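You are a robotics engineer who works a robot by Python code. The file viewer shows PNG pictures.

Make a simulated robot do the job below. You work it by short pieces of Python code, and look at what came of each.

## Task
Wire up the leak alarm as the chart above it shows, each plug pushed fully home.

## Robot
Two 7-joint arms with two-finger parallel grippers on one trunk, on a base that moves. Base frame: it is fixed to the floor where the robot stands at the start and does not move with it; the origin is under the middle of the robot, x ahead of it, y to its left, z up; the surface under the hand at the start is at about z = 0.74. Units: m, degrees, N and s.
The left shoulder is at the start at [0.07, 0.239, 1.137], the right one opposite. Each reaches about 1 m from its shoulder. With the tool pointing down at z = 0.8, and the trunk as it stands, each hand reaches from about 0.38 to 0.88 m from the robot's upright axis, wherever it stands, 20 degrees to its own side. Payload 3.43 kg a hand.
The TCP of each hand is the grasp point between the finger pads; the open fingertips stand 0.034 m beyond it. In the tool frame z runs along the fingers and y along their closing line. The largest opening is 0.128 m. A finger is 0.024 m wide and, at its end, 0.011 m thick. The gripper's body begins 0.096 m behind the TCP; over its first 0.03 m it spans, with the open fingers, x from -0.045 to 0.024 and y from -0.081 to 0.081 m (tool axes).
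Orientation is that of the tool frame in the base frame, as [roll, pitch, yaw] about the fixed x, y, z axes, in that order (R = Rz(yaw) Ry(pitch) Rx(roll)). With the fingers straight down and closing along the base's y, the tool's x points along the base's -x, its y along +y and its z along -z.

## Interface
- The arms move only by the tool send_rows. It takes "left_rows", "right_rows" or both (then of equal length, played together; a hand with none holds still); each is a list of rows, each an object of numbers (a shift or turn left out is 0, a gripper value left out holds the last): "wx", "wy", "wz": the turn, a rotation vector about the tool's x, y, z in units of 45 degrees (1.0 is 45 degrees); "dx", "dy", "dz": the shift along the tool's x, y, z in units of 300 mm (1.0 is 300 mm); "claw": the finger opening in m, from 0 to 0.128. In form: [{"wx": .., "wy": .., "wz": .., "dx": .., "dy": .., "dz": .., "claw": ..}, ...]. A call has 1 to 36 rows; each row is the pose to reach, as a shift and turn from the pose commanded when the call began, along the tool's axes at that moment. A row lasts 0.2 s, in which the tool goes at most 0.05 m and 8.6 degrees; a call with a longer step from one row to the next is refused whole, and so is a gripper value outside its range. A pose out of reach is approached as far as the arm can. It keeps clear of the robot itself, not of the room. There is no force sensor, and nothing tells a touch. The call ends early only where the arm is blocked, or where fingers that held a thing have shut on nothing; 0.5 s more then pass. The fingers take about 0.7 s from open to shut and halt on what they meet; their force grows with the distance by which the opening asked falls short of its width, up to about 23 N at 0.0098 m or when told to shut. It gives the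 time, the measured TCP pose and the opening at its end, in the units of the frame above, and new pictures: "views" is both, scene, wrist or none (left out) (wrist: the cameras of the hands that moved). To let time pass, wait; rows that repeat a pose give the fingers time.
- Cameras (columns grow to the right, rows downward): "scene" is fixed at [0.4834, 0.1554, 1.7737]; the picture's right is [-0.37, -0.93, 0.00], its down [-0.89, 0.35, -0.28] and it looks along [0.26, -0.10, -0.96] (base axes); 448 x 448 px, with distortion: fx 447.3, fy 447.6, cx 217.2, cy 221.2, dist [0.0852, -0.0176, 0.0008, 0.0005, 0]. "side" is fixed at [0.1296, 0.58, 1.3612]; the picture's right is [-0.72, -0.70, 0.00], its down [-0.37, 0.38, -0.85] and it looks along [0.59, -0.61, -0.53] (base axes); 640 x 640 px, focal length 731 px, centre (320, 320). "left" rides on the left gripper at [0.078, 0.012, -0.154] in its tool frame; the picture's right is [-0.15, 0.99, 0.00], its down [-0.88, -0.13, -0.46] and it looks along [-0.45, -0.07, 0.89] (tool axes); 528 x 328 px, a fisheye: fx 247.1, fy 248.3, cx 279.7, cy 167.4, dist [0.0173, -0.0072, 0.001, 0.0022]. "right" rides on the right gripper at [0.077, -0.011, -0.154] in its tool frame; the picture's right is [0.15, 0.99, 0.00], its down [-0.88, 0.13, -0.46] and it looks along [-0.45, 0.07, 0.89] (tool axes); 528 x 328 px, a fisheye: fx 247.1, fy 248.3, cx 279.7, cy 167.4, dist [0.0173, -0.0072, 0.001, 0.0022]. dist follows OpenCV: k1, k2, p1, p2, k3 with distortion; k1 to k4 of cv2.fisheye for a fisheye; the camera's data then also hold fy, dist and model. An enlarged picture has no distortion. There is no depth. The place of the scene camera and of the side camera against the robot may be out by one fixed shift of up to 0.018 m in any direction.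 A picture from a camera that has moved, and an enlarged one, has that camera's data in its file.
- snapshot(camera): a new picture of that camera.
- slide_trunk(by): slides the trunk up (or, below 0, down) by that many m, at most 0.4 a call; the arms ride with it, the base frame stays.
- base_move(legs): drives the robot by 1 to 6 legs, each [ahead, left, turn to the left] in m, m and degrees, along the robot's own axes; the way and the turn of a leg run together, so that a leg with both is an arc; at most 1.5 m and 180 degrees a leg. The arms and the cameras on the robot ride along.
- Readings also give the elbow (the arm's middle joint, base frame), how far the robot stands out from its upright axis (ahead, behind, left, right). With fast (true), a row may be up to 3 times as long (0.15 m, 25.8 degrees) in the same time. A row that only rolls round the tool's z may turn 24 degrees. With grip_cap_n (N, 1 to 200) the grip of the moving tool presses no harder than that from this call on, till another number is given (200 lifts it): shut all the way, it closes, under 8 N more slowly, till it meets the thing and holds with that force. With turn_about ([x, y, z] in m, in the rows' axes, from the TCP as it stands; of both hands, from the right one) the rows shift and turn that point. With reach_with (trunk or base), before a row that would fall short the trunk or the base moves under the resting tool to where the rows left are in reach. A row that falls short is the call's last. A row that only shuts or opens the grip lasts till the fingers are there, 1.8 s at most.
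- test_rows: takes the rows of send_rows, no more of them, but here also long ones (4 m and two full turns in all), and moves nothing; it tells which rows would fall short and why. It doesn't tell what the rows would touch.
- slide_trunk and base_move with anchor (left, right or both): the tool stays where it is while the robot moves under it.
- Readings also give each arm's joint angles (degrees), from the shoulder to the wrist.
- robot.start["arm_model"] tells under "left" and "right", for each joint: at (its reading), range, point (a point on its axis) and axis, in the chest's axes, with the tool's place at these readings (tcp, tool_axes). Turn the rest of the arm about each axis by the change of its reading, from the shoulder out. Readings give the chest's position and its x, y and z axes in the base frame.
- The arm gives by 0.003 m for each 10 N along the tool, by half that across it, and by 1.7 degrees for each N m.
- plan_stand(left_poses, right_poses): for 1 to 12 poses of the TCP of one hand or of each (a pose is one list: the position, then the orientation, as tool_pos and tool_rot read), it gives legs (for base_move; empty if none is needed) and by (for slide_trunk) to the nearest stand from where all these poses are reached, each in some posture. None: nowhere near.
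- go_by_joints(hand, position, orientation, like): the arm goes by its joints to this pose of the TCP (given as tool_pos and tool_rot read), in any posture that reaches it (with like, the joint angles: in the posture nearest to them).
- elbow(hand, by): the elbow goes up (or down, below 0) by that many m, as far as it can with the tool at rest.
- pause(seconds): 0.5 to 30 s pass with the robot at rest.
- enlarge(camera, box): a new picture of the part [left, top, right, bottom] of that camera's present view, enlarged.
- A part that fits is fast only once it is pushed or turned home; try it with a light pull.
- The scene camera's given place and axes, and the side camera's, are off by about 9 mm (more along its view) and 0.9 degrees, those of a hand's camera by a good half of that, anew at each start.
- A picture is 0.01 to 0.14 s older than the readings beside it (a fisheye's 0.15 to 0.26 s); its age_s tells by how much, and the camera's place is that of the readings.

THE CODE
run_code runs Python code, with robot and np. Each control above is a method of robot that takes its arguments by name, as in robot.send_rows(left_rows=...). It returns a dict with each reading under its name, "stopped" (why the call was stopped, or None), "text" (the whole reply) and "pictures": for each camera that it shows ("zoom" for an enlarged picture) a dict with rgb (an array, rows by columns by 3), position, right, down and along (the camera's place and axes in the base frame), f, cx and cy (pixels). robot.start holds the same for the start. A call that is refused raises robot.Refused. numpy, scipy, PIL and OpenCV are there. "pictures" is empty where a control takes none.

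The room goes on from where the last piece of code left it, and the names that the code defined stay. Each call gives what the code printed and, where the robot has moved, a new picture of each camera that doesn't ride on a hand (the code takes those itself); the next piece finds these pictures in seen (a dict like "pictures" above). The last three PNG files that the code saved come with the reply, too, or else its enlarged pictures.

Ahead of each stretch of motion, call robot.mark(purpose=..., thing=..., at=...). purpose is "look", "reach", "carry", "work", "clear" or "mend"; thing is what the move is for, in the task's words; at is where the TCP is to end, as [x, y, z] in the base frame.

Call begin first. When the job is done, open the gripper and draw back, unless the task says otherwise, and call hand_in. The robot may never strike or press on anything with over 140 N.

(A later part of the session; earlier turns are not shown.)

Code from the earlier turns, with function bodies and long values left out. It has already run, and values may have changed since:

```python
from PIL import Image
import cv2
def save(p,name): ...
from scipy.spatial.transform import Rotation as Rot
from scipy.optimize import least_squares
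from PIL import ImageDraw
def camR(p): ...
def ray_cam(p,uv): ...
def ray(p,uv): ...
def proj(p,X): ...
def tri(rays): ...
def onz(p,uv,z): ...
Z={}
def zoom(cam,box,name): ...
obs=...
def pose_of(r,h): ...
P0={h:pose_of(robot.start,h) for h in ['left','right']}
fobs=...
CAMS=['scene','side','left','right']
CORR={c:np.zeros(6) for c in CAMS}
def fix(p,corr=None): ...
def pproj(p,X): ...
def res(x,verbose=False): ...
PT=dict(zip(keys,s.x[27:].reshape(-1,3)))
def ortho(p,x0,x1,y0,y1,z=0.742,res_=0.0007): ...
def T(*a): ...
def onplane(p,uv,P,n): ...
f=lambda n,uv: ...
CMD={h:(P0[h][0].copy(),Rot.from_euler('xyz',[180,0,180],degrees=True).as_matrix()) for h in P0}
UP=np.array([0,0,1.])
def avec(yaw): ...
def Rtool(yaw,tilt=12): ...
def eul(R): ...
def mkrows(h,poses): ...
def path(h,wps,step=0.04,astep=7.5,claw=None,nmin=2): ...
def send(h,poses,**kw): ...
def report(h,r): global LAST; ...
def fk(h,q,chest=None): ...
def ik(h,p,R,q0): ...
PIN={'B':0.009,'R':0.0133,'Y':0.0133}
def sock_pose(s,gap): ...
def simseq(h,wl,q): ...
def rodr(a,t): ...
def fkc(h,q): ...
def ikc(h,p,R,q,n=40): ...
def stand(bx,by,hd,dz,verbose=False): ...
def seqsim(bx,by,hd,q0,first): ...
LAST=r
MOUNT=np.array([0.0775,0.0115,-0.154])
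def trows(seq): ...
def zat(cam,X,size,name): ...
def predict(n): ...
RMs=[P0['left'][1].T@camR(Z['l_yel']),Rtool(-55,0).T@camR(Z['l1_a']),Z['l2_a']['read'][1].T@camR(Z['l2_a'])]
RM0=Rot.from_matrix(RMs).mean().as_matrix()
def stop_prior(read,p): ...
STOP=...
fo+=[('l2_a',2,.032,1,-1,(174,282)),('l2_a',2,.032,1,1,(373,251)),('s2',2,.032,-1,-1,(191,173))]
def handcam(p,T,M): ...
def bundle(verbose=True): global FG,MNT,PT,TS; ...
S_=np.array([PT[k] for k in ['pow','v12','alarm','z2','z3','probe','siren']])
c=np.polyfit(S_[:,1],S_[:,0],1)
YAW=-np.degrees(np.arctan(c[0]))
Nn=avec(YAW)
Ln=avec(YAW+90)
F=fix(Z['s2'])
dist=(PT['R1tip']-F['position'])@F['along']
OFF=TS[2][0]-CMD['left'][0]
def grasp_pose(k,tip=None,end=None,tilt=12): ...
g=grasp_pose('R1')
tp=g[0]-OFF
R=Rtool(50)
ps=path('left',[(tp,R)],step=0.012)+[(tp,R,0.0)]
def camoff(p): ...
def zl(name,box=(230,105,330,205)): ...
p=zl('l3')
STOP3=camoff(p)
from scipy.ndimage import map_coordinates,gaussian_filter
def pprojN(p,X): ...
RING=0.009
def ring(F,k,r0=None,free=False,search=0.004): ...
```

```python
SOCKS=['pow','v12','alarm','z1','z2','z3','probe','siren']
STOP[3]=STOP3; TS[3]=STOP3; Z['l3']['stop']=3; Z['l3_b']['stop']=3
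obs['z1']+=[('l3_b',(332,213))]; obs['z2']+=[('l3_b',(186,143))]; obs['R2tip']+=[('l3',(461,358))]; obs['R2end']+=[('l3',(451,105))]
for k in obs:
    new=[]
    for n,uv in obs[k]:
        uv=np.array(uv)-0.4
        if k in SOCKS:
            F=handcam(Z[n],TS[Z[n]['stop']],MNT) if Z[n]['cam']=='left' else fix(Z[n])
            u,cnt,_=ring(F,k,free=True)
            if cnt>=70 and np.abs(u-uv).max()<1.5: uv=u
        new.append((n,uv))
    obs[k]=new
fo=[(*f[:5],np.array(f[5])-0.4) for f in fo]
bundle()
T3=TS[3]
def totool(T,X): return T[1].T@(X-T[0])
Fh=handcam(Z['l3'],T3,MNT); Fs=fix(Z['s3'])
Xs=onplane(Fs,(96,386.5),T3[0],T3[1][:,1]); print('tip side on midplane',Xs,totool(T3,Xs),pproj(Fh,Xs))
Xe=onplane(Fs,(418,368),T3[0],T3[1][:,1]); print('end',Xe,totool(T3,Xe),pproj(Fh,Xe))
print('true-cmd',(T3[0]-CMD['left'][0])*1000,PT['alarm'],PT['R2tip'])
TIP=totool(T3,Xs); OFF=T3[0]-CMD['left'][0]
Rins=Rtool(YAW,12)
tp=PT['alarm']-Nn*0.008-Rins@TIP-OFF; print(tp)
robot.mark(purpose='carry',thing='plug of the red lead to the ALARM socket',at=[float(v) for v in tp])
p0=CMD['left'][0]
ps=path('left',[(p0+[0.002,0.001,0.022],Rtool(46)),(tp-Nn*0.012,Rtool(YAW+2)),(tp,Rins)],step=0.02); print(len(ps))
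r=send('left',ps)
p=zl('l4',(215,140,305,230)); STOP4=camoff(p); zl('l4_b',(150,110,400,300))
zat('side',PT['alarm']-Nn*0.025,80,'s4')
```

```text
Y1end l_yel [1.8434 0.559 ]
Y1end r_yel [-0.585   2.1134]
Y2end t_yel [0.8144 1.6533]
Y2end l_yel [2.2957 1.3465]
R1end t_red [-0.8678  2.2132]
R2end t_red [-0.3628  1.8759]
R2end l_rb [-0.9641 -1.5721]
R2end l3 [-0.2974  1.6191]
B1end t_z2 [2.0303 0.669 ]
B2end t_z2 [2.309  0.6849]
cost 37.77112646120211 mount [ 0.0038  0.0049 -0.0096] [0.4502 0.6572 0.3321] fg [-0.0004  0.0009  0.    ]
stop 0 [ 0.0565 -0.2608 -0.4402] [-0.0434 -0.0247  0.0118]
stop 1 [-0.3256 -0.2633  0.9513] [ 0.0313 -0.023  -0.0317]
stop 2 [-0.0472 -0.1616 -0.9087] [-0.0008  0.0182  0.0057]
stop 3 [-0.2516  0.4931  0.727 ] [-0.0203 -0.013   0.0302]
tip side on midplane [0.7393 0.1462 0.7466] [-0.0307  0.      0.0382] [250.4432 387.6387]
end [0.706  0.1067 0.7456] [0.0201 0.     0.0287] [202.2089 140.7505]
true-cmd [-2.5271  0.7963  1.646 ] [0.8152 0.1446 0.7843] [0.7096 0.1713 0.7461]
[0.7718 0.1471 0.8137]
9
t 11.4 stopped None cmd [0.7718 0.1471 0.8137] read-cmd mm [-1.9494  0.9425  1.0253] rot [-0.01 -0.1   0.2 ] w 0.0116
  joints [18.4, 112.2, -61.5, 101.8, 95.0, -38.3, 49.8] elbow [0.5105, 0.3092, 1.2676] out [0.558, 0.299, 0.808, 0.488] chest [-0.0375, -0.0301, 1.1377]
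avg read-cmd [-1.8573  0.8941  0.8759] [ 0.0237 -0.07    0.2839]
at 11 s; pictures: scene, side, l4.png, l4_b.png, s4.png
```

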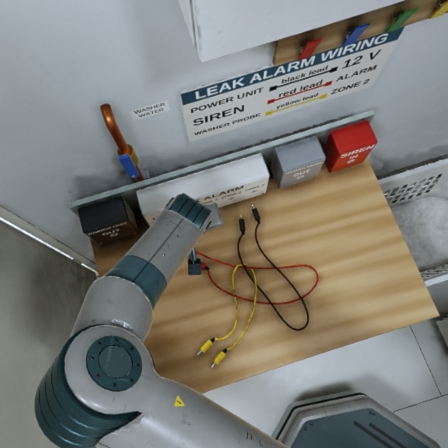

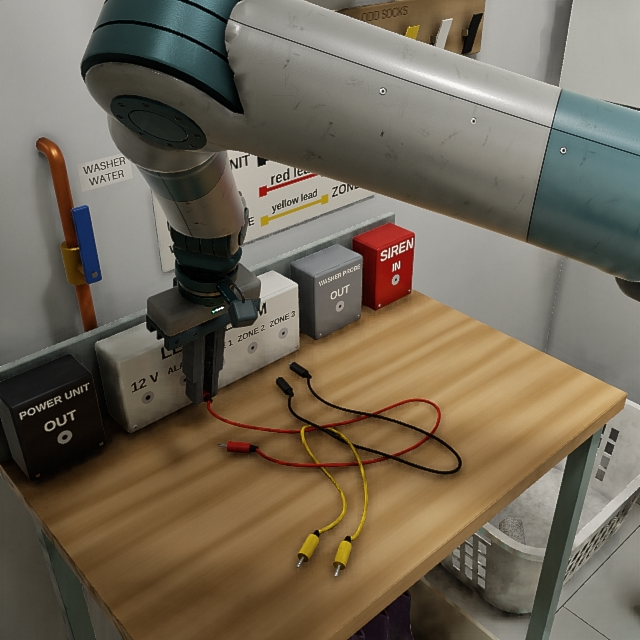

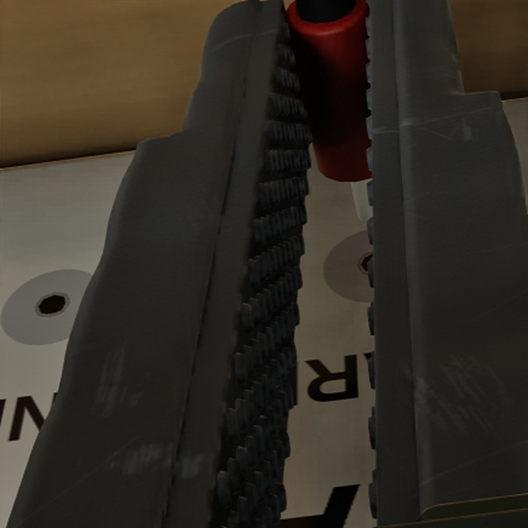

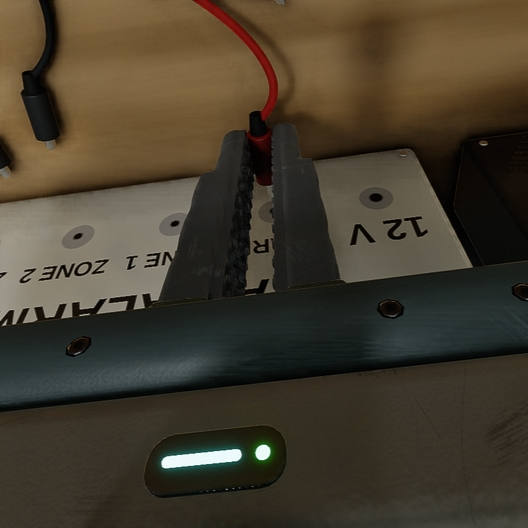

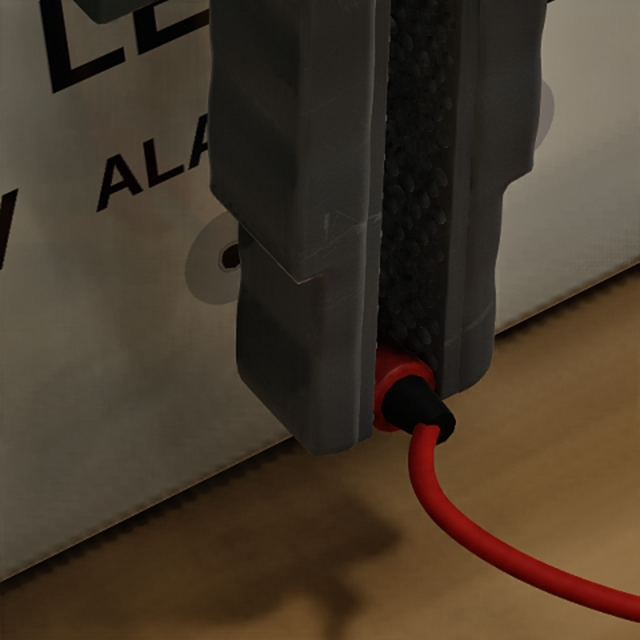

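```python
def locate(prior,items):
    T=prior
    for it in range(2):
        O=[]
        for n,k in items:
            u,cnt,x=ring(handcam(Z[n],T,MNT),k,r0=0.009 if k in('v12','alarm','z1','z2','z3') else 0.0091,search=0.004 if it==0 else 0.001)
            if u is not None and cnt>=(40 if it==0 else 25): O.append((n,k,u,cnt))
        mk=lambda d:(prior[0]+d[:3],Rot.from_rotvec(d[3:]).as_matrix()@prior[1])
        def res(d): return np.r_[np.concatenate([(pproj(handcam(Z[n],mk(d),MNT),PT[k])-u)/(0.5 if c>70 else 1.0) for n,k,u,c in O]),d[:3]/0.0008,d[3:]/np.radians(0.08)]
        s=least_squares(res,np.zeros(6),x_scale=0.001); T=mk(s.x)
    print([(k,c) for _,k,_,c in O],s.fun[:-6].round(1),'shift',(s.x[:3]*1000).round(2),'true-cmd',((T[0]-CMD['left'][0])*1000).round(2),np.degrees(Rot.from_matrix(T[1]@CMD['left'][1].T).as_rotvec()).round(2))
    return T,O
def rel(X,k): d=X-PT[k]; return (np.array([d@Nn,d@Ln,d[2]])*1000).round(2)
def bright(p,gain=2.0): return (255*np.clip(p['rgb']/255*gain,0,1)**0.85).astype(np.uint8)
def drawplug(F,tip,a,col,name,pin=0.0133,rp=0.00175,gain=1.6,sc=2,extra=[]):
    I=Image.fromarray(bright(F,gain)); I=I.resize((I.width*sc,I.height*sc),Image.BICUBIC); d=ImageDraw.Draw(I)
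    u=np.cross(UP,a);u/=np.linalg.norm(u);v=np.cross(a,u); th=np.linspace(0,2*np.pi,48)[:,None]; al=[]
    for s,rr in [(0,0.0002),(0.002,rp),(pin,rp),(pin,0.0065),(pin+0.028,0.0065),(pin+0.038,0.003)]:
        uv=(pprojN(F,tip-a*s+rr*(np.cos(th)*u+np.sin(th)*v))+0.5)*sc; al.append(uv)
        for x,y in uv: d.point((x,y),fill=col)
    for X in extra:
        x,y=(pproj(F,X)+.5)*sc; d.line([(x-5,y),(x+5,y)],fill='yellow'); d.line([(x,y-5),(x,y+5)],fill='yellow')
    al=np.concatenate(al); c=(al.min(0)+al.max(0))/2; I.crop((int(c[0]-360),int(c[1]-360),int(c[0]+360),int(c[1]+360))).save(name+'.png')
zat('left',PT['v12'],90,'l4_c'); zat('left',(PT['z1']+PT['z2'])/2,100,'l4_d'); zl('l4_e')
T4,O=locate(STOP4,[('l4_c','v12'),('l4_d','z2'),('l4_d','z1'),('l4','alarm')])
AX=(totool(T3,Xs)-totool(T3,Xe)); AX/=np.linalg.norm(AX); AX0=Rtool(0).T@avec(0); print(AX,AX0)
print('tip rel socket (n,left,up)',rel(T4[0]+T4[1]@TIP,'alarm'))
drawplug(handcam(Z['l3'],T3,MNT),T3[0]+T3[1]@TIP,T3[1]@AX0,'cyan','a')
drawplug(handcam(Z['l4_e'],T4,MNT),T4[0]+T4[1]@TIP,T4[1]@AX0,'cyan','b',extra=[PT['alarm']])
drawplug(fix(Z['s4']),T4[0]+T4[1]@TIP,T4[1]@AX0,'cyan','c',extra=[PT['alarm']])
```

```text
[('v12', 90), ('z2', 90), ('z1', 61), ('alarm', 44)] [ 0.3 -0.3 -0.4  0.2 -0.3 -0.3  0.2  0.2] shift [-1.87 -0.02  0.57] true-cmd [-3.73  0.87  1.44] [-0.01 -0.06  0.29]
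[-0.9829  0.      0.1842] [-0.9781  0.      0.2079]
tip rel socket (n,left,up) [-9.17  0.18 -0.16]
at 11 s; pictures: a.png, b.png, c.png
```

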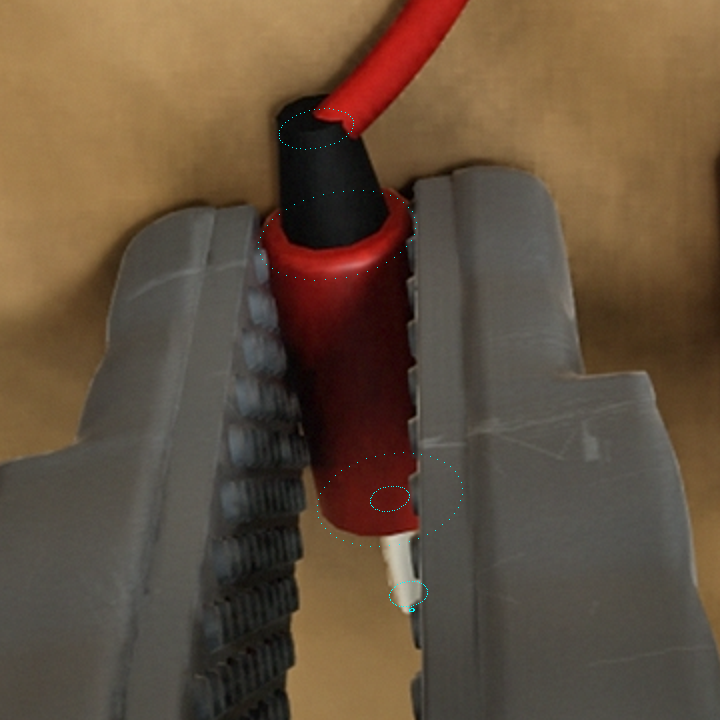

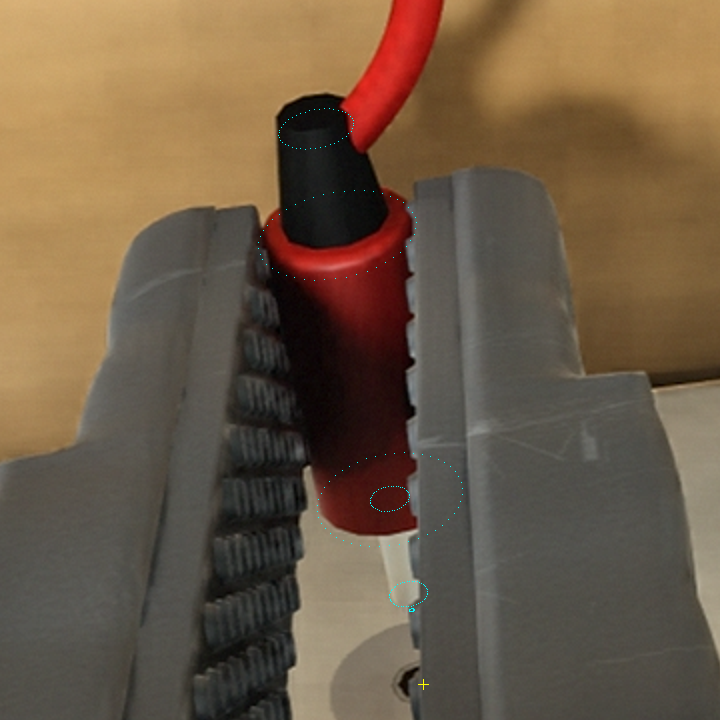

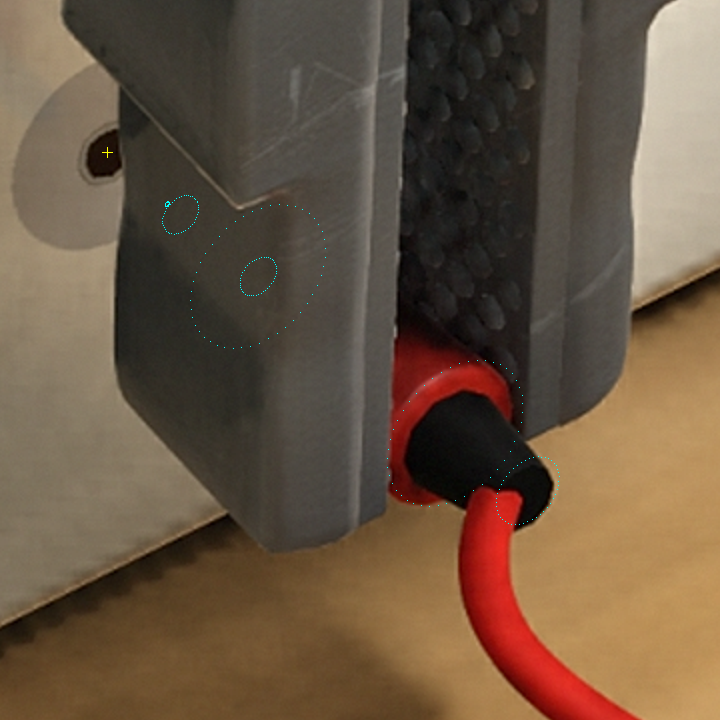

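```python
STOP[4]=STOP4
for n in ['l4','l4_b','l4_c','l4_d','l4_e']: Z[n]['stop']=4
for n,k,u,c in O: obs[k].append((n,u))
def crop(n,c,h=50,sc=7,name='a',gain=2.5,pts=[]):
    I=Image.fromarray(bright(Z[n],gain)).crop((c[0]-h,c[1]-h,c[0]+h,c[1]+h)).resize((2*h*sc,2*h*sc),Image.BICUBIC); d=ImageDraw.Draw(I)
    for u in pts:
        x,y=(np.array(u)-[c[0]-h,c[1]-h]+.5)*sc; d.line([(x-6,y),(x+6,y)],fill='cyan'); d.line([(x,y-6),(x,y+6)],fill='cyan')
    I.save(name+'.png')
def corners(F,T,w): return [pproj(F,T[0]+T[1]@np.array([0.012+FG[0],sy*(w/2+FG[1]),0.034+FG[2]])) for sy in(1,-1)]
c1=corners(fix(Z['s4']),T4,0.0116);c2=corners(handcam(Z['l4_e'],T4,MNT),T4,0.0116);print(c1,c2)
crop('s4',(410,410),60,6,'a',pts=c1); crop('l4_e',(215,175),60,6,'b',pts=c2)
```

```text
[array([377.7877, 439.2296]), array([446.7712, 404.0545])] [array([251.6755, 173.5621]), array([172.1027, 185.117 ])]
at 11 s; pictures: a.png, b.png
```

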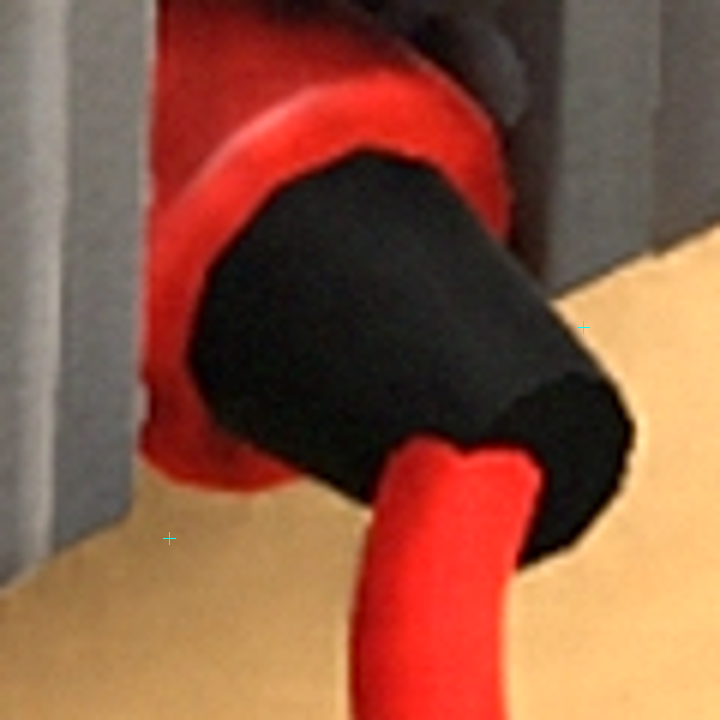

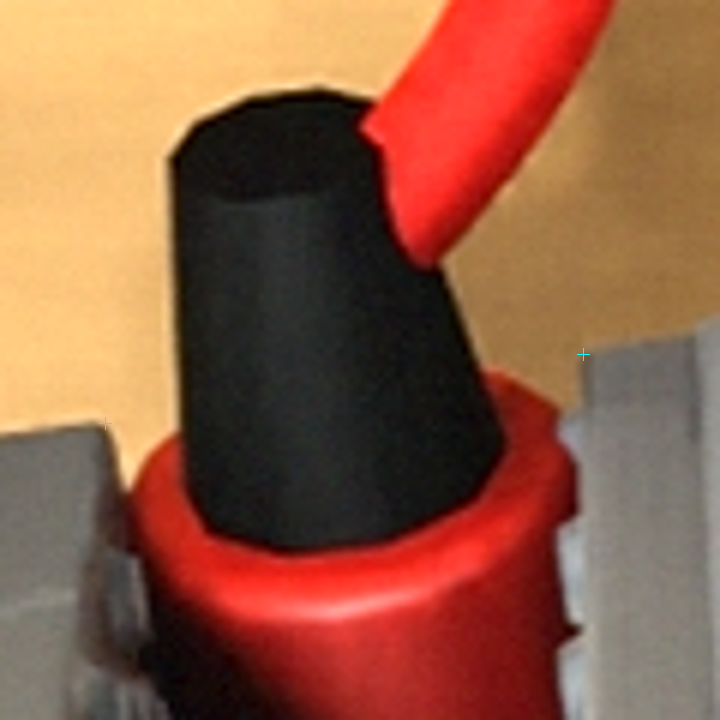

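```python
fo+=[('s4',4,.0116,1,1,np.array((350+130/6-.5,350+517/6-.5))),('s4',4,.0116,1,-1,np.array((350+550/6-.5,350+303/6-.5))),('l4_e',4,.0116,1,1,np.array((155+585/6-.5,115+349/6-.5))),('l4_e',4,.0116,1,-1,np.array((155+104/6-.5,115+423/6-.5)))]
fo+=[('s3',3,.0116,-1,-1,np.array((213,336)))]
bundle()
T3,T4=TS[3],TS[4]; Fs=fix(Z['s3'])
Xs=onplane(Fs,(95.6,386),T3[0],T3[1][:,1]); TIP=totool(T3,Xs); print(Xs,TIP,PT['alarm'],PT['R2tip'])
print('tip rel socket (n,left,up)',rel(T4[0]+T4[1]@TIP,'alarm'),'true-cmd',(T4[0]-CMD['left'][0])*1000)
E,e=tri([ray(fix(Z['s4']),(350+552/6-.5,350+470/6-.5)),ray(handcam(Z['l4_e'],T4,MNT),(155+285/6-.5,115+146/6-.5))]); print('boot end',rel(E,'alarm'),e)
for k in SOCKS: print(k,rel(PT[k],'alarm'))
```

```text
z1 l1_a [1.6247 0.2955]
R2tip s2 [-1.7867 -0.8413]
R2tip l3 [ 0.7891 -2.5897]
Y1end l_yel [1.8022 0.5515]
Y1end r_yel [-0.6986  1.8382]
Y2end t_yel [1.0864 1.8995]
Y2end l_yel [2.1916 1.3024]
R1end t_red [-0.8492  2.4548]
R2end t_red [-0.5215  1.931 ]
B1end s_rb [-1.5821  0.0235]
B1end t_z2 [2.1126 0.8131]
B2end t_z2 [2.3666 0.8091]
f l_f1 [-0.1011  2.522 ]
f l_f2 [2.517  2.3654]
f s_RF [ 2.1367 -0.5424]
f l2_a [0.2384 2.3999]
f s4 [4.1306 1.2739]
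f s4 [3.7881 1.5227]
f s3 [3.8723 8.3   ]
cost 63.71112033566114 mount [ 0.004   0.0049 -0.0092] [0.4175 0.6486 0.3317] fg [-0.0003  0.0009  0.    ]
stop 0 [-0.1505 -0.078  -0.505 ] [-0.0291 -0.0396  0.0369]
stop 1 [-0.2744 -0.5042  1.2651] [ 0.031  -0.0415 -0.043 ]
stop 2 [ 0.3819 -0.0953 -1.2177] [-0.0184 -0.0036  0.0104]
stop 3 [0.2984 0.4814 0.8466] [0.0134 0.0178 0.0309]
stop 4 [-0.8921  0.2282  0.0958] [-0.0464  0.0292 -0.0473]
[0.7399 0.1463 0.7458] [-0.0306  0.      0.0392] [0.8161 0.1447 0.7833] [0.7102 0.1715 0.7452]
tip rel socket (n,left,up) [-8.97  0.31 -0.69] true-cmd [-2.7494  1.1223  0.9717]
boot end [-61.6    0.33  -0.24] [0.0003, 0.0003]
pow [ -0.01 169.26   0.01]
v12 [ 0.02 56.14  0.03]
alarm [0. 0. 0.]
z1 [  0.04 -56.04  -0.01]
z2 [   0.08 -112.23   -0.01]
z3 [   0.02 -168.35    0.01]
probe [   0.13 -281.63    0.01]
siren [   0.01 -406.91   -0.01]
at 11 s; pictures: none, as the robot has not moved
```

```python
fo=[f for f in fo if f[0]!='s3']
old=Z['s4']; zat('side',np.array([0.8152,0.1446,0.7843])-Nn*0.025,80,'s4b'); print(old['cx'],old['cy'],Z['s4b']['cx'],Z['s4b']['cy'],old['f'],Z['s4b']['f'])
g_=lambda p:p['rgb'].astype(np.float32).mean(2)
dx=int(round(Z['s4b']['cx']-old['cx']));dy=int(round(Z['s4b']['cy']-old['cy']))
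print(cv2.phaseCorrelate(g_(old)[330:470,280:500],g_(Z['s4b'])[330+dy:470+dy,280+dx:500+dx]))
print(ring(fix(Z['s4']),'alarm'),pproj(fix(Z['s4']),PT['alarm']))
bundle()
T3,T4=TS[3],TS[4]; Fs=fix(Z['s3'])
Xs=onplane(Fs,(95.6,386),T3[0],T3[1][:,1]); TIP=totool(T3,Xs); print(Xs,TIP,PT['alarm'],PT['R2tip'])
print('tip rel socket (n,left,up)',rel(T4[0]+T4[1]@TIP,'alarm'),'true-cmd',(T4[0]-CMD['left'][0])*1000)
E,e=tri([ray(fix(Z['s4']),(350+552/6-.5,350+470/6-.5)),ray(handcam(Z['l4_e'],T4,MNT),(155+285/6-.5,115+146/6-.5))]); print('boot end',rel(E,'alarm'),e)
for a,b in [(fo[-4],fo[-2]),(fo[-3],fo[-1])]:
    X,e=tri([ray(fix(Z['s4']),a[5]),ray(handcam(Z['l4_e'],T4,MNT),b[5])]); print(totool(T4,X),e)
```

```text
1312.0 -224.0 1312.0 -224.0 5846.5 5846.5
((0.4814730227812305, 0.017840876687998275), 0.9875252059653953)
(array([231.2732, 255.2411]), 48, array([ 0.0001, -0.    ,  0.009 ])) [231.7628 254.8948]
z1 l1_a [1.5712 0.2805]
Y1end l_yel [1.917  0.7228]
Y1end r_yel [-0.6381  1.9439]
Y2end t_yel [0.9758 1.8009]
Y2end l_yel [2.3804 1.5116]
R1end t_red [-0.8698  2.5277]
R2end t_red [-0.3531  2.2949]
R2end l_rb [-0.8689 -1.5647]
R2end l3 [-0.5105  1.7216]
B1end s_rb [-1.5178  0.0257]
B1end t_z2 [2.0833 0.7499]
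B2end t_z2 [2.335  0.7553]
f l2_a [0.1584 2.2793]
f s4 [3.9112 2.4451]
f s4 [3.312  2.8062]
cost 47.799405029285026 mount [ 0.0039  0.005  -0.0096] [0.4359 0.6278 0.3439] fg [-0.0004  0.0009 -0.    ]
stop 0 [ 0.0496 -0.1054 -0.5183] [-0.0237 -0.0471  0.0397]
stop 1 [-0.1686 -0.3974  1.1478] [ 0.0272 -0.0423 -0.0412]
stop 2 [ 0.3012 -0.1241 -1.0463] [-0.008   0.0101  0.0097]
stop 3 [0.0533 0.5073 0.6004] [-0.0211 -0.0142  0.0322]
stop 4 [-0.9093  0.0394  0.2125] [-0.025   0.0424 -0.0422]
[0.7397 0.1463 0.7465] [-0.0308  0.      0.0383] [0.8159 0.1445 0.7839] [0.71   0.1713 0.7457]
tip rel socket (n,left,up) [-8.87  0.33 -0.13] true-cmd [-2.7666  0.9335  1.0884]
boot end [-61.51   0.34  -0.29] [0.0003, 0.0003]
[0.0117 0.007  0.0335] [0.0005, 0.0005]
[ 0.0117 -0.0064  0.0333] [0.0004, 0.0004]
at 11 s; pictures: s4b.png
```

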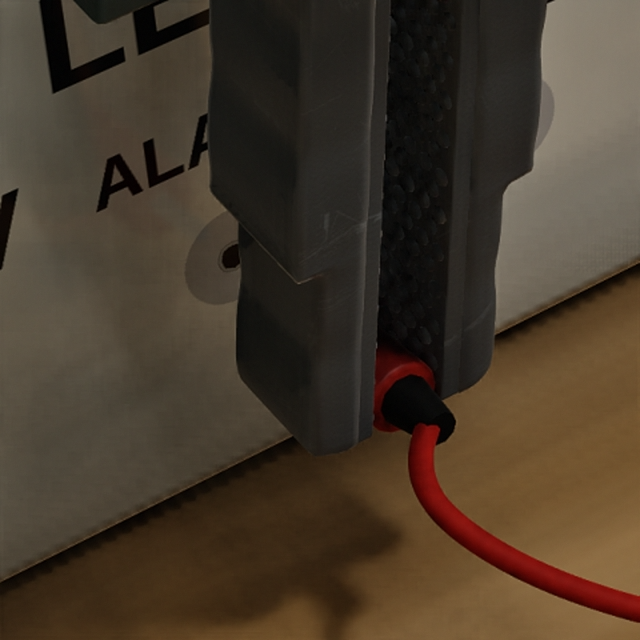

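```python
p0,R0=CMD['left']
pin_=p0+Nn*0.014-Ln*0.0003+UP*0.0001
robot.mark(purpose='work',thing='push the red plug into the ALARM socket',at=[float(v) for v in p0+Nn*0.025])
r=send('left',[(p0+Nn*s-Ln*0.0003+UP*0.0001,R0,None) for s in (0.004,0.008,0.011,0.014)])
def check(k,others,tip,tag,ref=None):
    p=zl('h_'+tag); st=camoff(p); items=[('h_'+tag,k)]
    for o in others: zat('left',PT[o],90,'h_'+o); items.append(('h_'+o,o))
    T,O=locate(st,items); print('tip rel socket (n,left,up)',rel(T[0]+T[1]@tip,k))
    zat('side',PT[k]-Nn*0.02,80,'s_'+tag)
    a=bright(p,1.7)[60:500,100:400]
    if ref: a=np.concatenate([bright(Z[ref],1.7)[60:500,100:400],a],1)
    b=bright(Z['s_'+tag],1.7)[100:540,100:540]
    import os,glob
    for f in ['h_'+tag,'s_'+tag]+['h_'+o for o in others]: os.remove(f+'.png')
    I=Image.fromarray(np.concatenate([a,b],1)); I.resize((int(I.width*1.3),int(I.height*1.3)),Image.BICUBIC).save('chk.png')
    return T
T5=check('alarm',['v12','z2'],TIP,'5','l4_e')
```

```text
t 12.6 stopped None cmd [0.7858 0.1458 0.8138] read-cmd mm [-3.4921  2.143   0.5253] rot [0.01 0.1  0.3 ] w 0.0116
  joints [18.6, 110.8, -60.1, 99.0, 96.6, -40.2, 47.5] elbow [0.5175, 0.3078, 1.2621] out [0.558, 0.299, 0.818, 0.489] chest [-0.038, -0.0301, 1.1377]
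avg read-cmd [-3.6962  1.2232  0.9662] [-0.0012  0.1058  0.3466]
[('alarm', 37), ('v12', 90), ('z2', 90)] [-0.  -0.4  0.   0.3 -0.  -0.1] shift [ 0.13 -0.33  0.16] true-cmd [-3.57  0.89  1.13] [0.02 0.1  0.31]
tip rel socket (n,left,up) [ 4.26 -0.02 -0.08]
at 13 s; pictures: scene, side, chk.png
```

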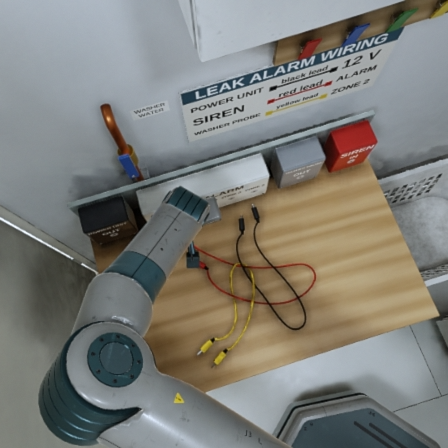

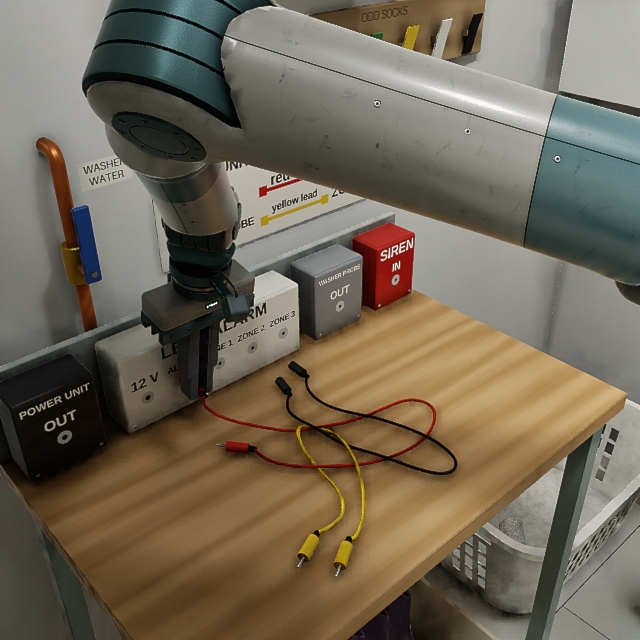

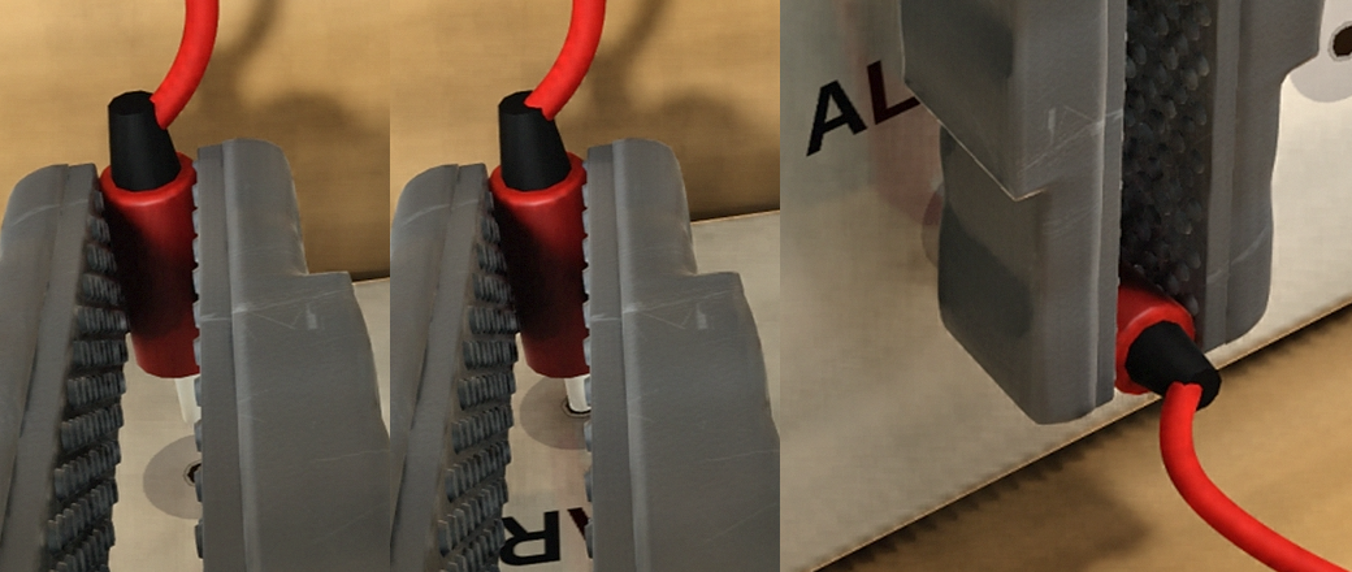

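```python
p0,R0=CMD['left']
r=send('left',[(p0+Nn*s,R0,None) for s in (0.004,0.008,0.011,0.013)])
T6=check('alarm',['v12','z2'],TIP,'6','l4_e')
```

```text
t 13.8 stopped None cmd [0.7988 0.1448 0.8138] read-cmd mm [-6.9588  1.3727  2.2253] rot [0.05 0.8  0.4 ] w 0.0116
  joints [18.8, 109.4, -58.8, 96.3, 98.2, -42.4, 44.9] elbow [0.5215, 0.3018, 1.2519] out [0.558, 0.299, 0.826, 0.489] chest [-0.0376, -0.0311, 1.1375]
avg read-cmd [-6.7308  1.5897  2.0039] [0.033  0.7631 0.3993]
[('alarm', 25), ('v12', 90), ('z2', 90)] [ 1.  -0.2 -0.2  0.4 -0.4 -0.6] shift [-1.45 -0.26 -0.5 ] true-cmd [-8.18  1.33  1.51] [0.08 0.77 0.3 ]
tip rel socket (n,left,up) [12.26  0.09 -0.14]
at 14 s; pictures: scene, side, chk.png
```

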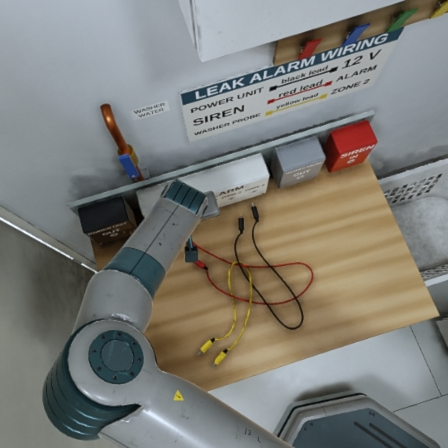

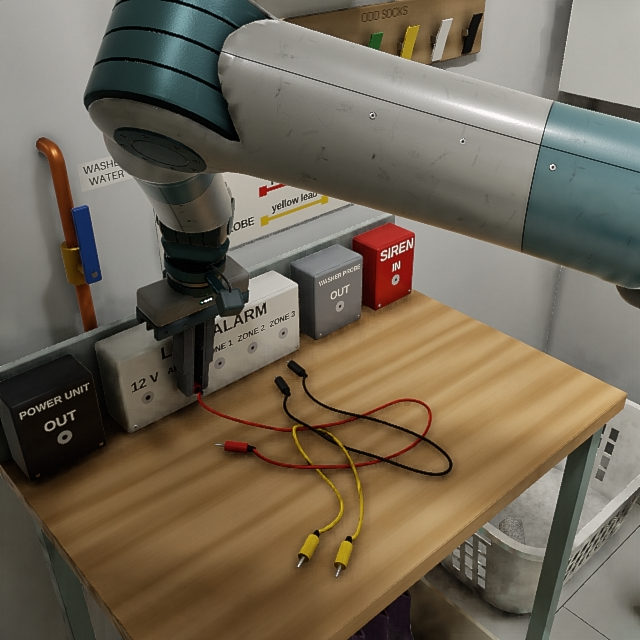

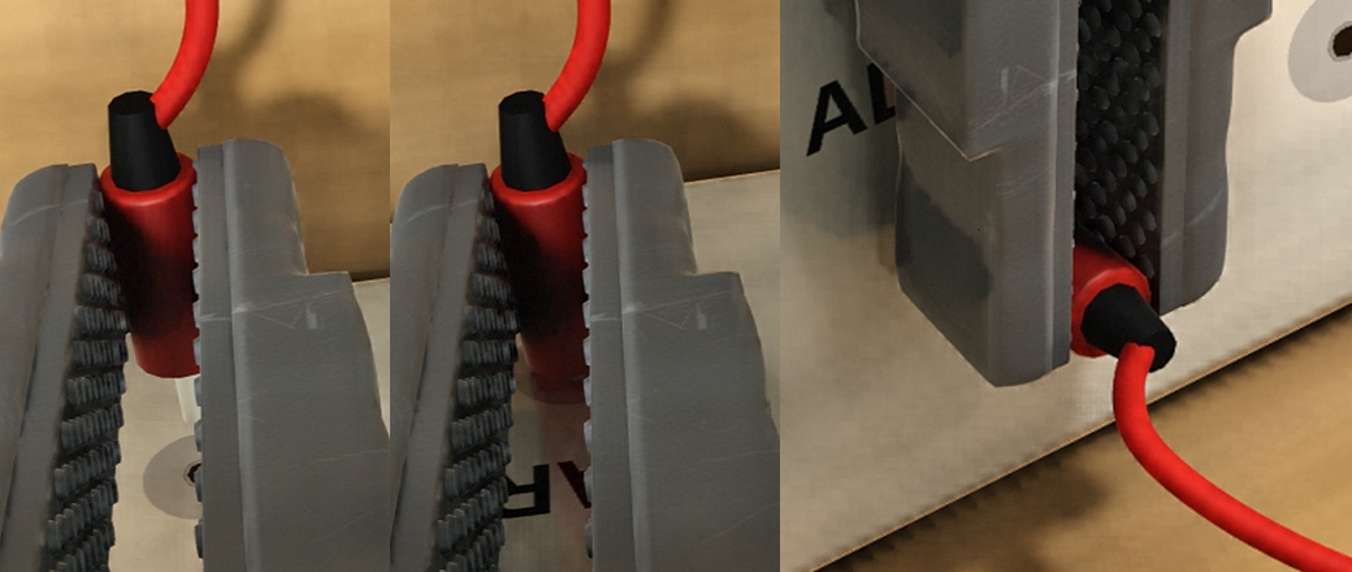

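```python
p0,R0=CMD['left']
r=send('left',[(p0+Nn*s,R0,None) for s in (0.0015,0.003)])
T7=check('alarm',['v12','z2'],TIP,'7','h_6')
```

```text
t 14.4 stopped None cmd [0.8018 0.1446 0.8138] read-cmd mm [-9.6511  1.4873  2.4253] rot [0.17 0.99 0.32] w 0.0116
  joints [18.8, 109.0, -58.5, 95.7, 98.6, -43.1, 44.4] elbow [0.5223, 0.3076, 1.2513] out [0.557, 0.299, 0.827, 0.49] chest [-0.0389, -0.0316, 1.1366]
avg read-cmd [-10.0262   1.7134   1.6562] [0.1876 1.0068 0.3204]
[('v12', 81), ('z2', 90)] [-0.1  0.3  0.1 -0.2] shift [ 1.03 -0.45  0.17] true-cmd [-9.    1.27  1.83] [0.22 1.   0.29]
tip rel socket (n,left,up) [14.32  0.03  0.03]
at 14 s; pictures: scene, side, chk.png
```

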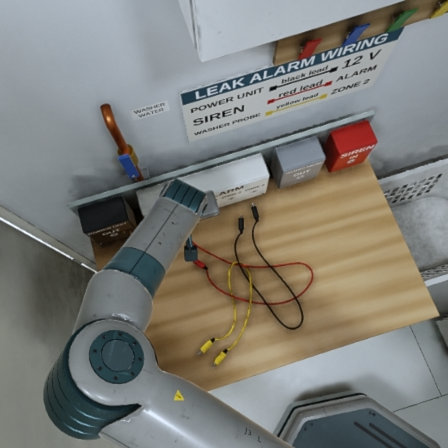

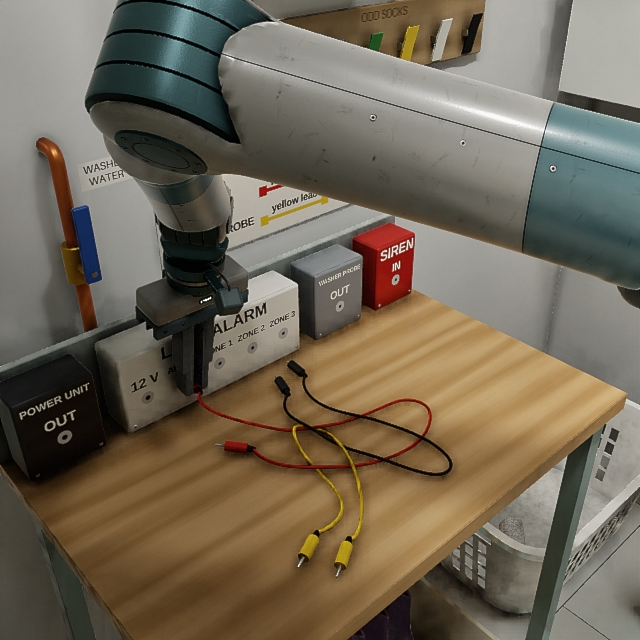

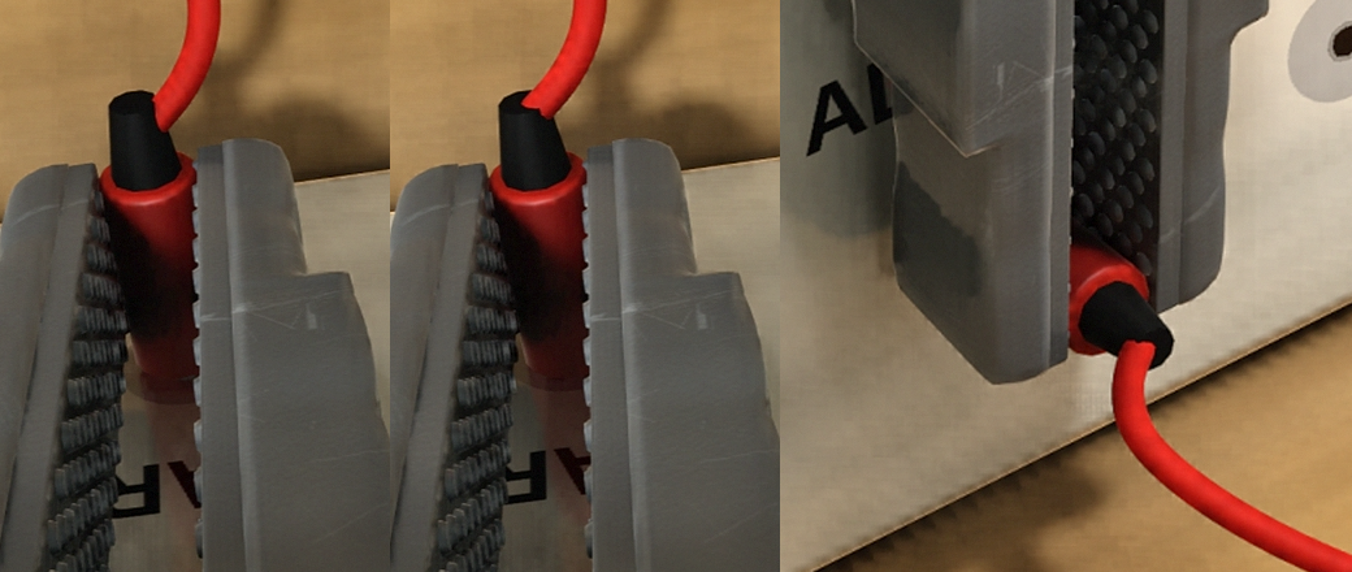

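```python
T7=check('alarm',['v12','z2'],TIP,'7b','h_7')
def shift(a,b,box):
    dx=Z[b]['cx']-Z[a]['cx'];dy=Z[b]['cy']-Z[a]['cy']; x0,y0,x1,y1=box
    m=cv2.matchTemplate(g_(Z[b]),g_(Z[a])[y0:y1,x0:x1],cv2.TM_CCOEFF_NORMED); _,v,_,(x,y)=cv2.minMaxLoc(m)
    sx=(m[y,x-1]-m[y,x+1])/(2*(m[y,x-1]-2*m[y,x]+m[y,x+1])); sy=(m[y-1,x]-m[y+1,x])/(2*(m[y-1,x]-2*m[y,x]+m[y+1,x]))
    return np.array([x+sx-x0-dx,y+sy-y0-dy]),v
F=fix(Z['s4b']); j=(pproj(F,E+Nn*0.02)-pproj(F,E))/20; print('px/mm',j)
for n in ['s_5','s_6','s_7','s_7b']:
    s,v=shift('s4b',n,(372,355,440,420)); print(n,s,v,s@j/(j@j))
crop('h_7b',(240,350),50,7,'a',gain=3.5)
```

```text
avg read-cmd [-10.0262   1.7134   1.6562] [0.1876 1.0068 0.3204]
[('v12', 84), ('z2', 89)] [-0.1  0.3  0.1 -0.2] shift [ 1.04 -0.45  0.16] true-cmd [-8.99  1.26  1.82] [0.22 1.   0.28]
tip rel socket (n,left,up) [14.33  0.02  0.02]
px/mm [-3.5605 -2.8612]
s_5 [-39.9498 -36.1758] 0.9809706211090088 11.778767930261454
s_6 [-74.1496 -64.7542] 0.9724342226982117 21.53435675392724
s_7 [-75.9334 -66.6492] 0.9656378626823425 22.098650652009987
s_7b [-75.942  -66.6532] 0.9658350348472595 22.10067175048256
at 14 s; pictures: chk.png, a.png
```

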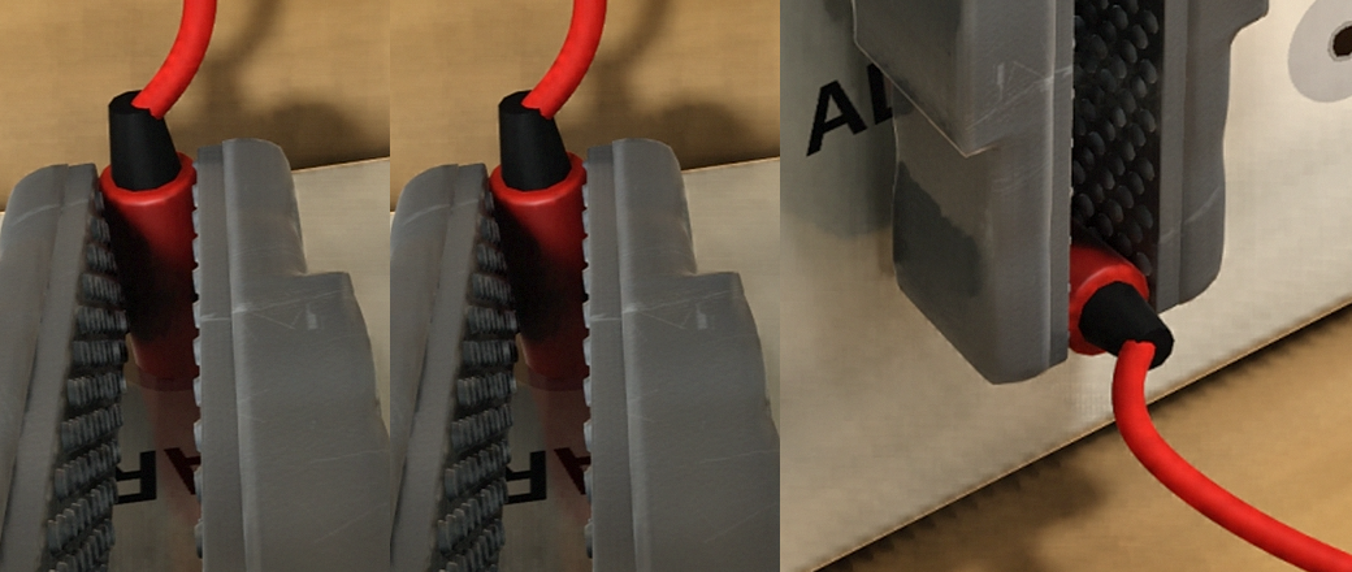

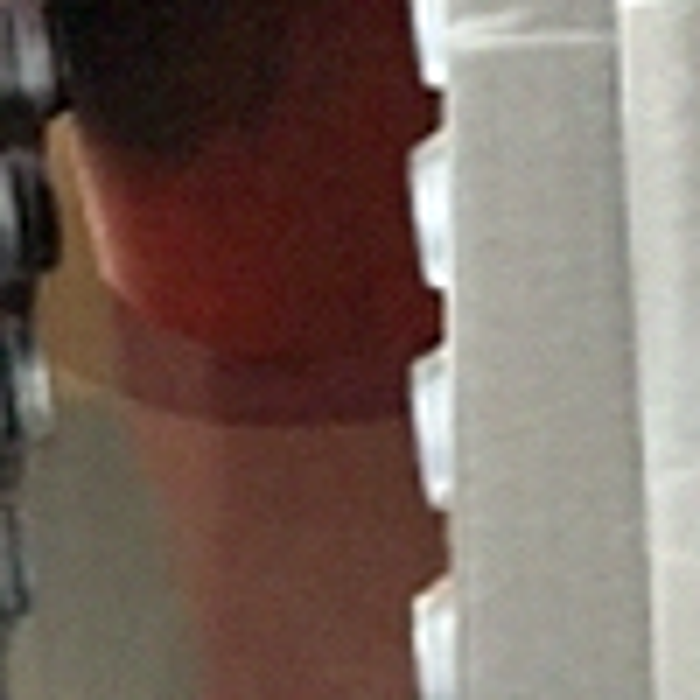

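```python
p0,R0=CMD['left']
robot.mark(purpose='work',thing='light pull on the red plug in the ALARM socket',at=[float(v) for v in p0-Nn*0.008])
r=send('left',[(p0-Nn*s,R0,None) for s in (0.004,0.007,0.0079,0.008)])
T8=check('alarm',['v12','z2'],TIP,'8','h_7')
s,v=shift('s4b','s_8',(372,355,440,420)); print(s,s@j/(j@j))
crop('h_8',(240,350),50,7,'a',gain=3.5)
zat('side',(PT['B1tip']+PT['B2end'])/2,80,'sB')
```

```text
t 15.5 stopped None cmd [0.7938 0.1452 0.8138] read-cmd mm [-2.0716  1.0152  1.9253] rot [0.1  0.09 0.32] w 0.0115
  joints [18.7, 109.8, -59.2, 97.1, 97.1, -41.5, 46.1] elbow [0.5223, 0.3041, 1.2559] out [0.558, 0.299, 0.825, 0.488] chest [-0.038, -0.0314, 1.137]
avg read-cmd [-2.0519  1.253   1.3532] [0.1264 0.0437 0.3547]
[('v12', 89), ('z2', 90)] [-0.   0.4  0.  -0.4] shift [ 0.66 -0.44  0.05] true-cmd [-1.39  0.81  1.4 ] [0.18 0.04 0.29]
tip rel socket (n,left,up) [14.47  0.14  0.23]
[-75.9529 -63.6176] 21.686232386562885
at 15 s; pictures: scene, side, chk.png, a.png, sB.png
```

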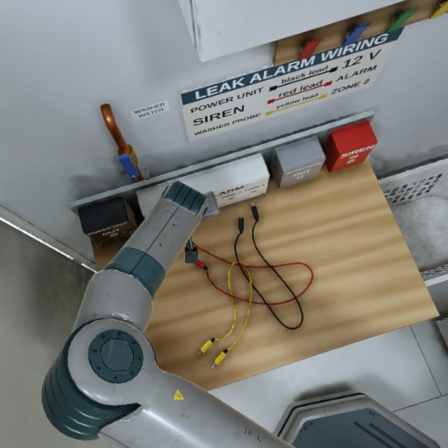

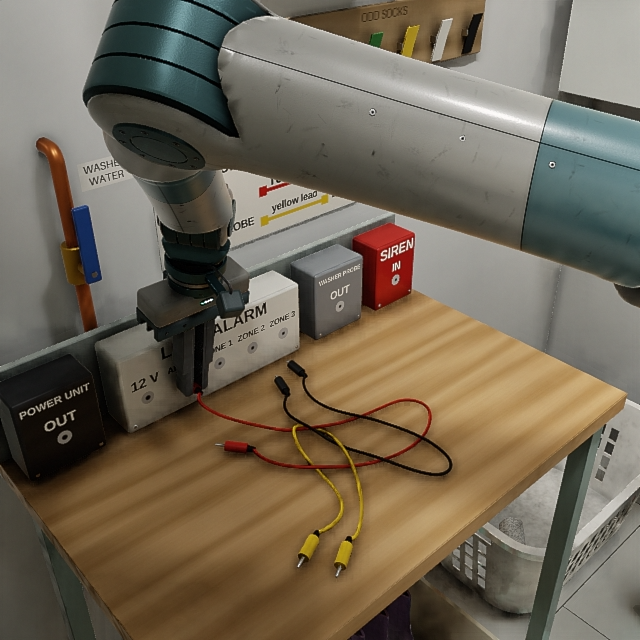

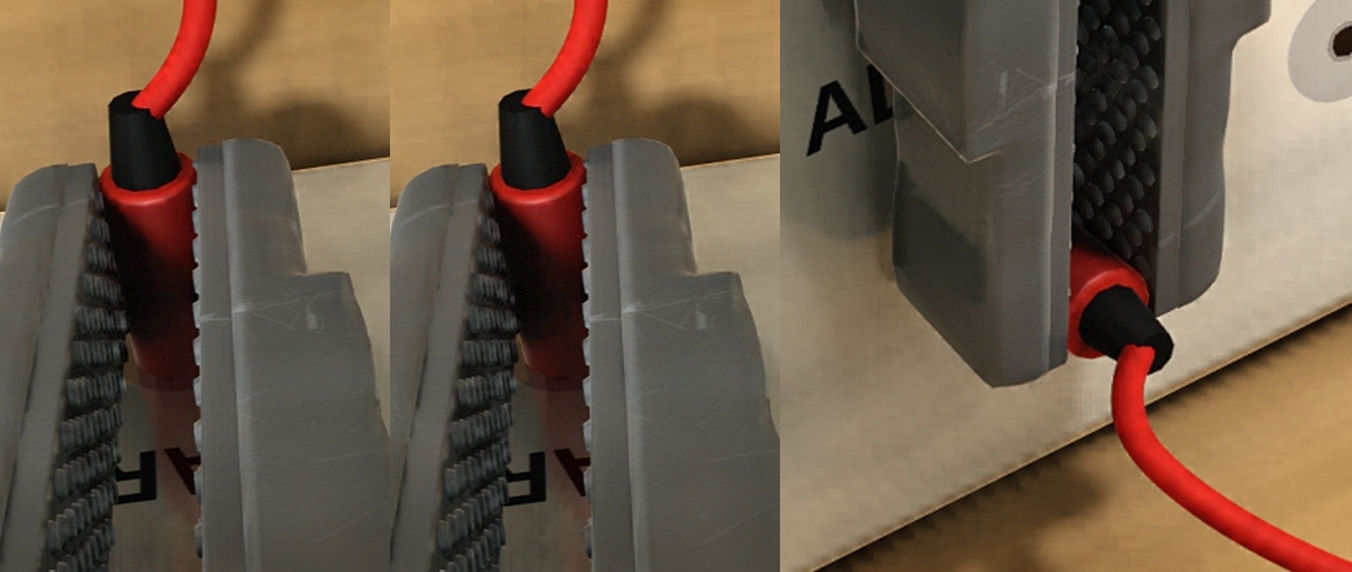

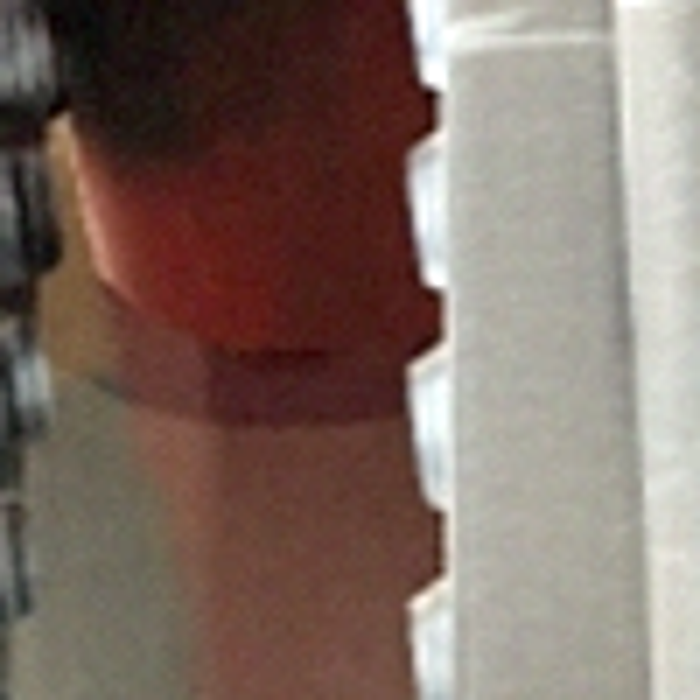

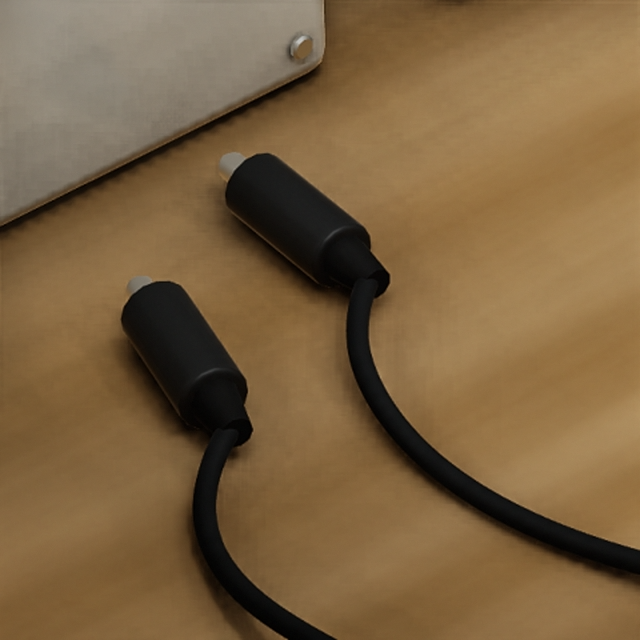

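```python
p=zoom('scene',[180,195,360,375],'t_all'); ortho(p,0.42,0.82,-0.2,0.28,res_=0.0005).save('o.png')
zat('scene',(PT['B1tip']+PT['B2end'])/2,75,'tB')
import os; os.remove('t_all.png')
```

```text
at 15 s; pictures: o.png, tB.png
```

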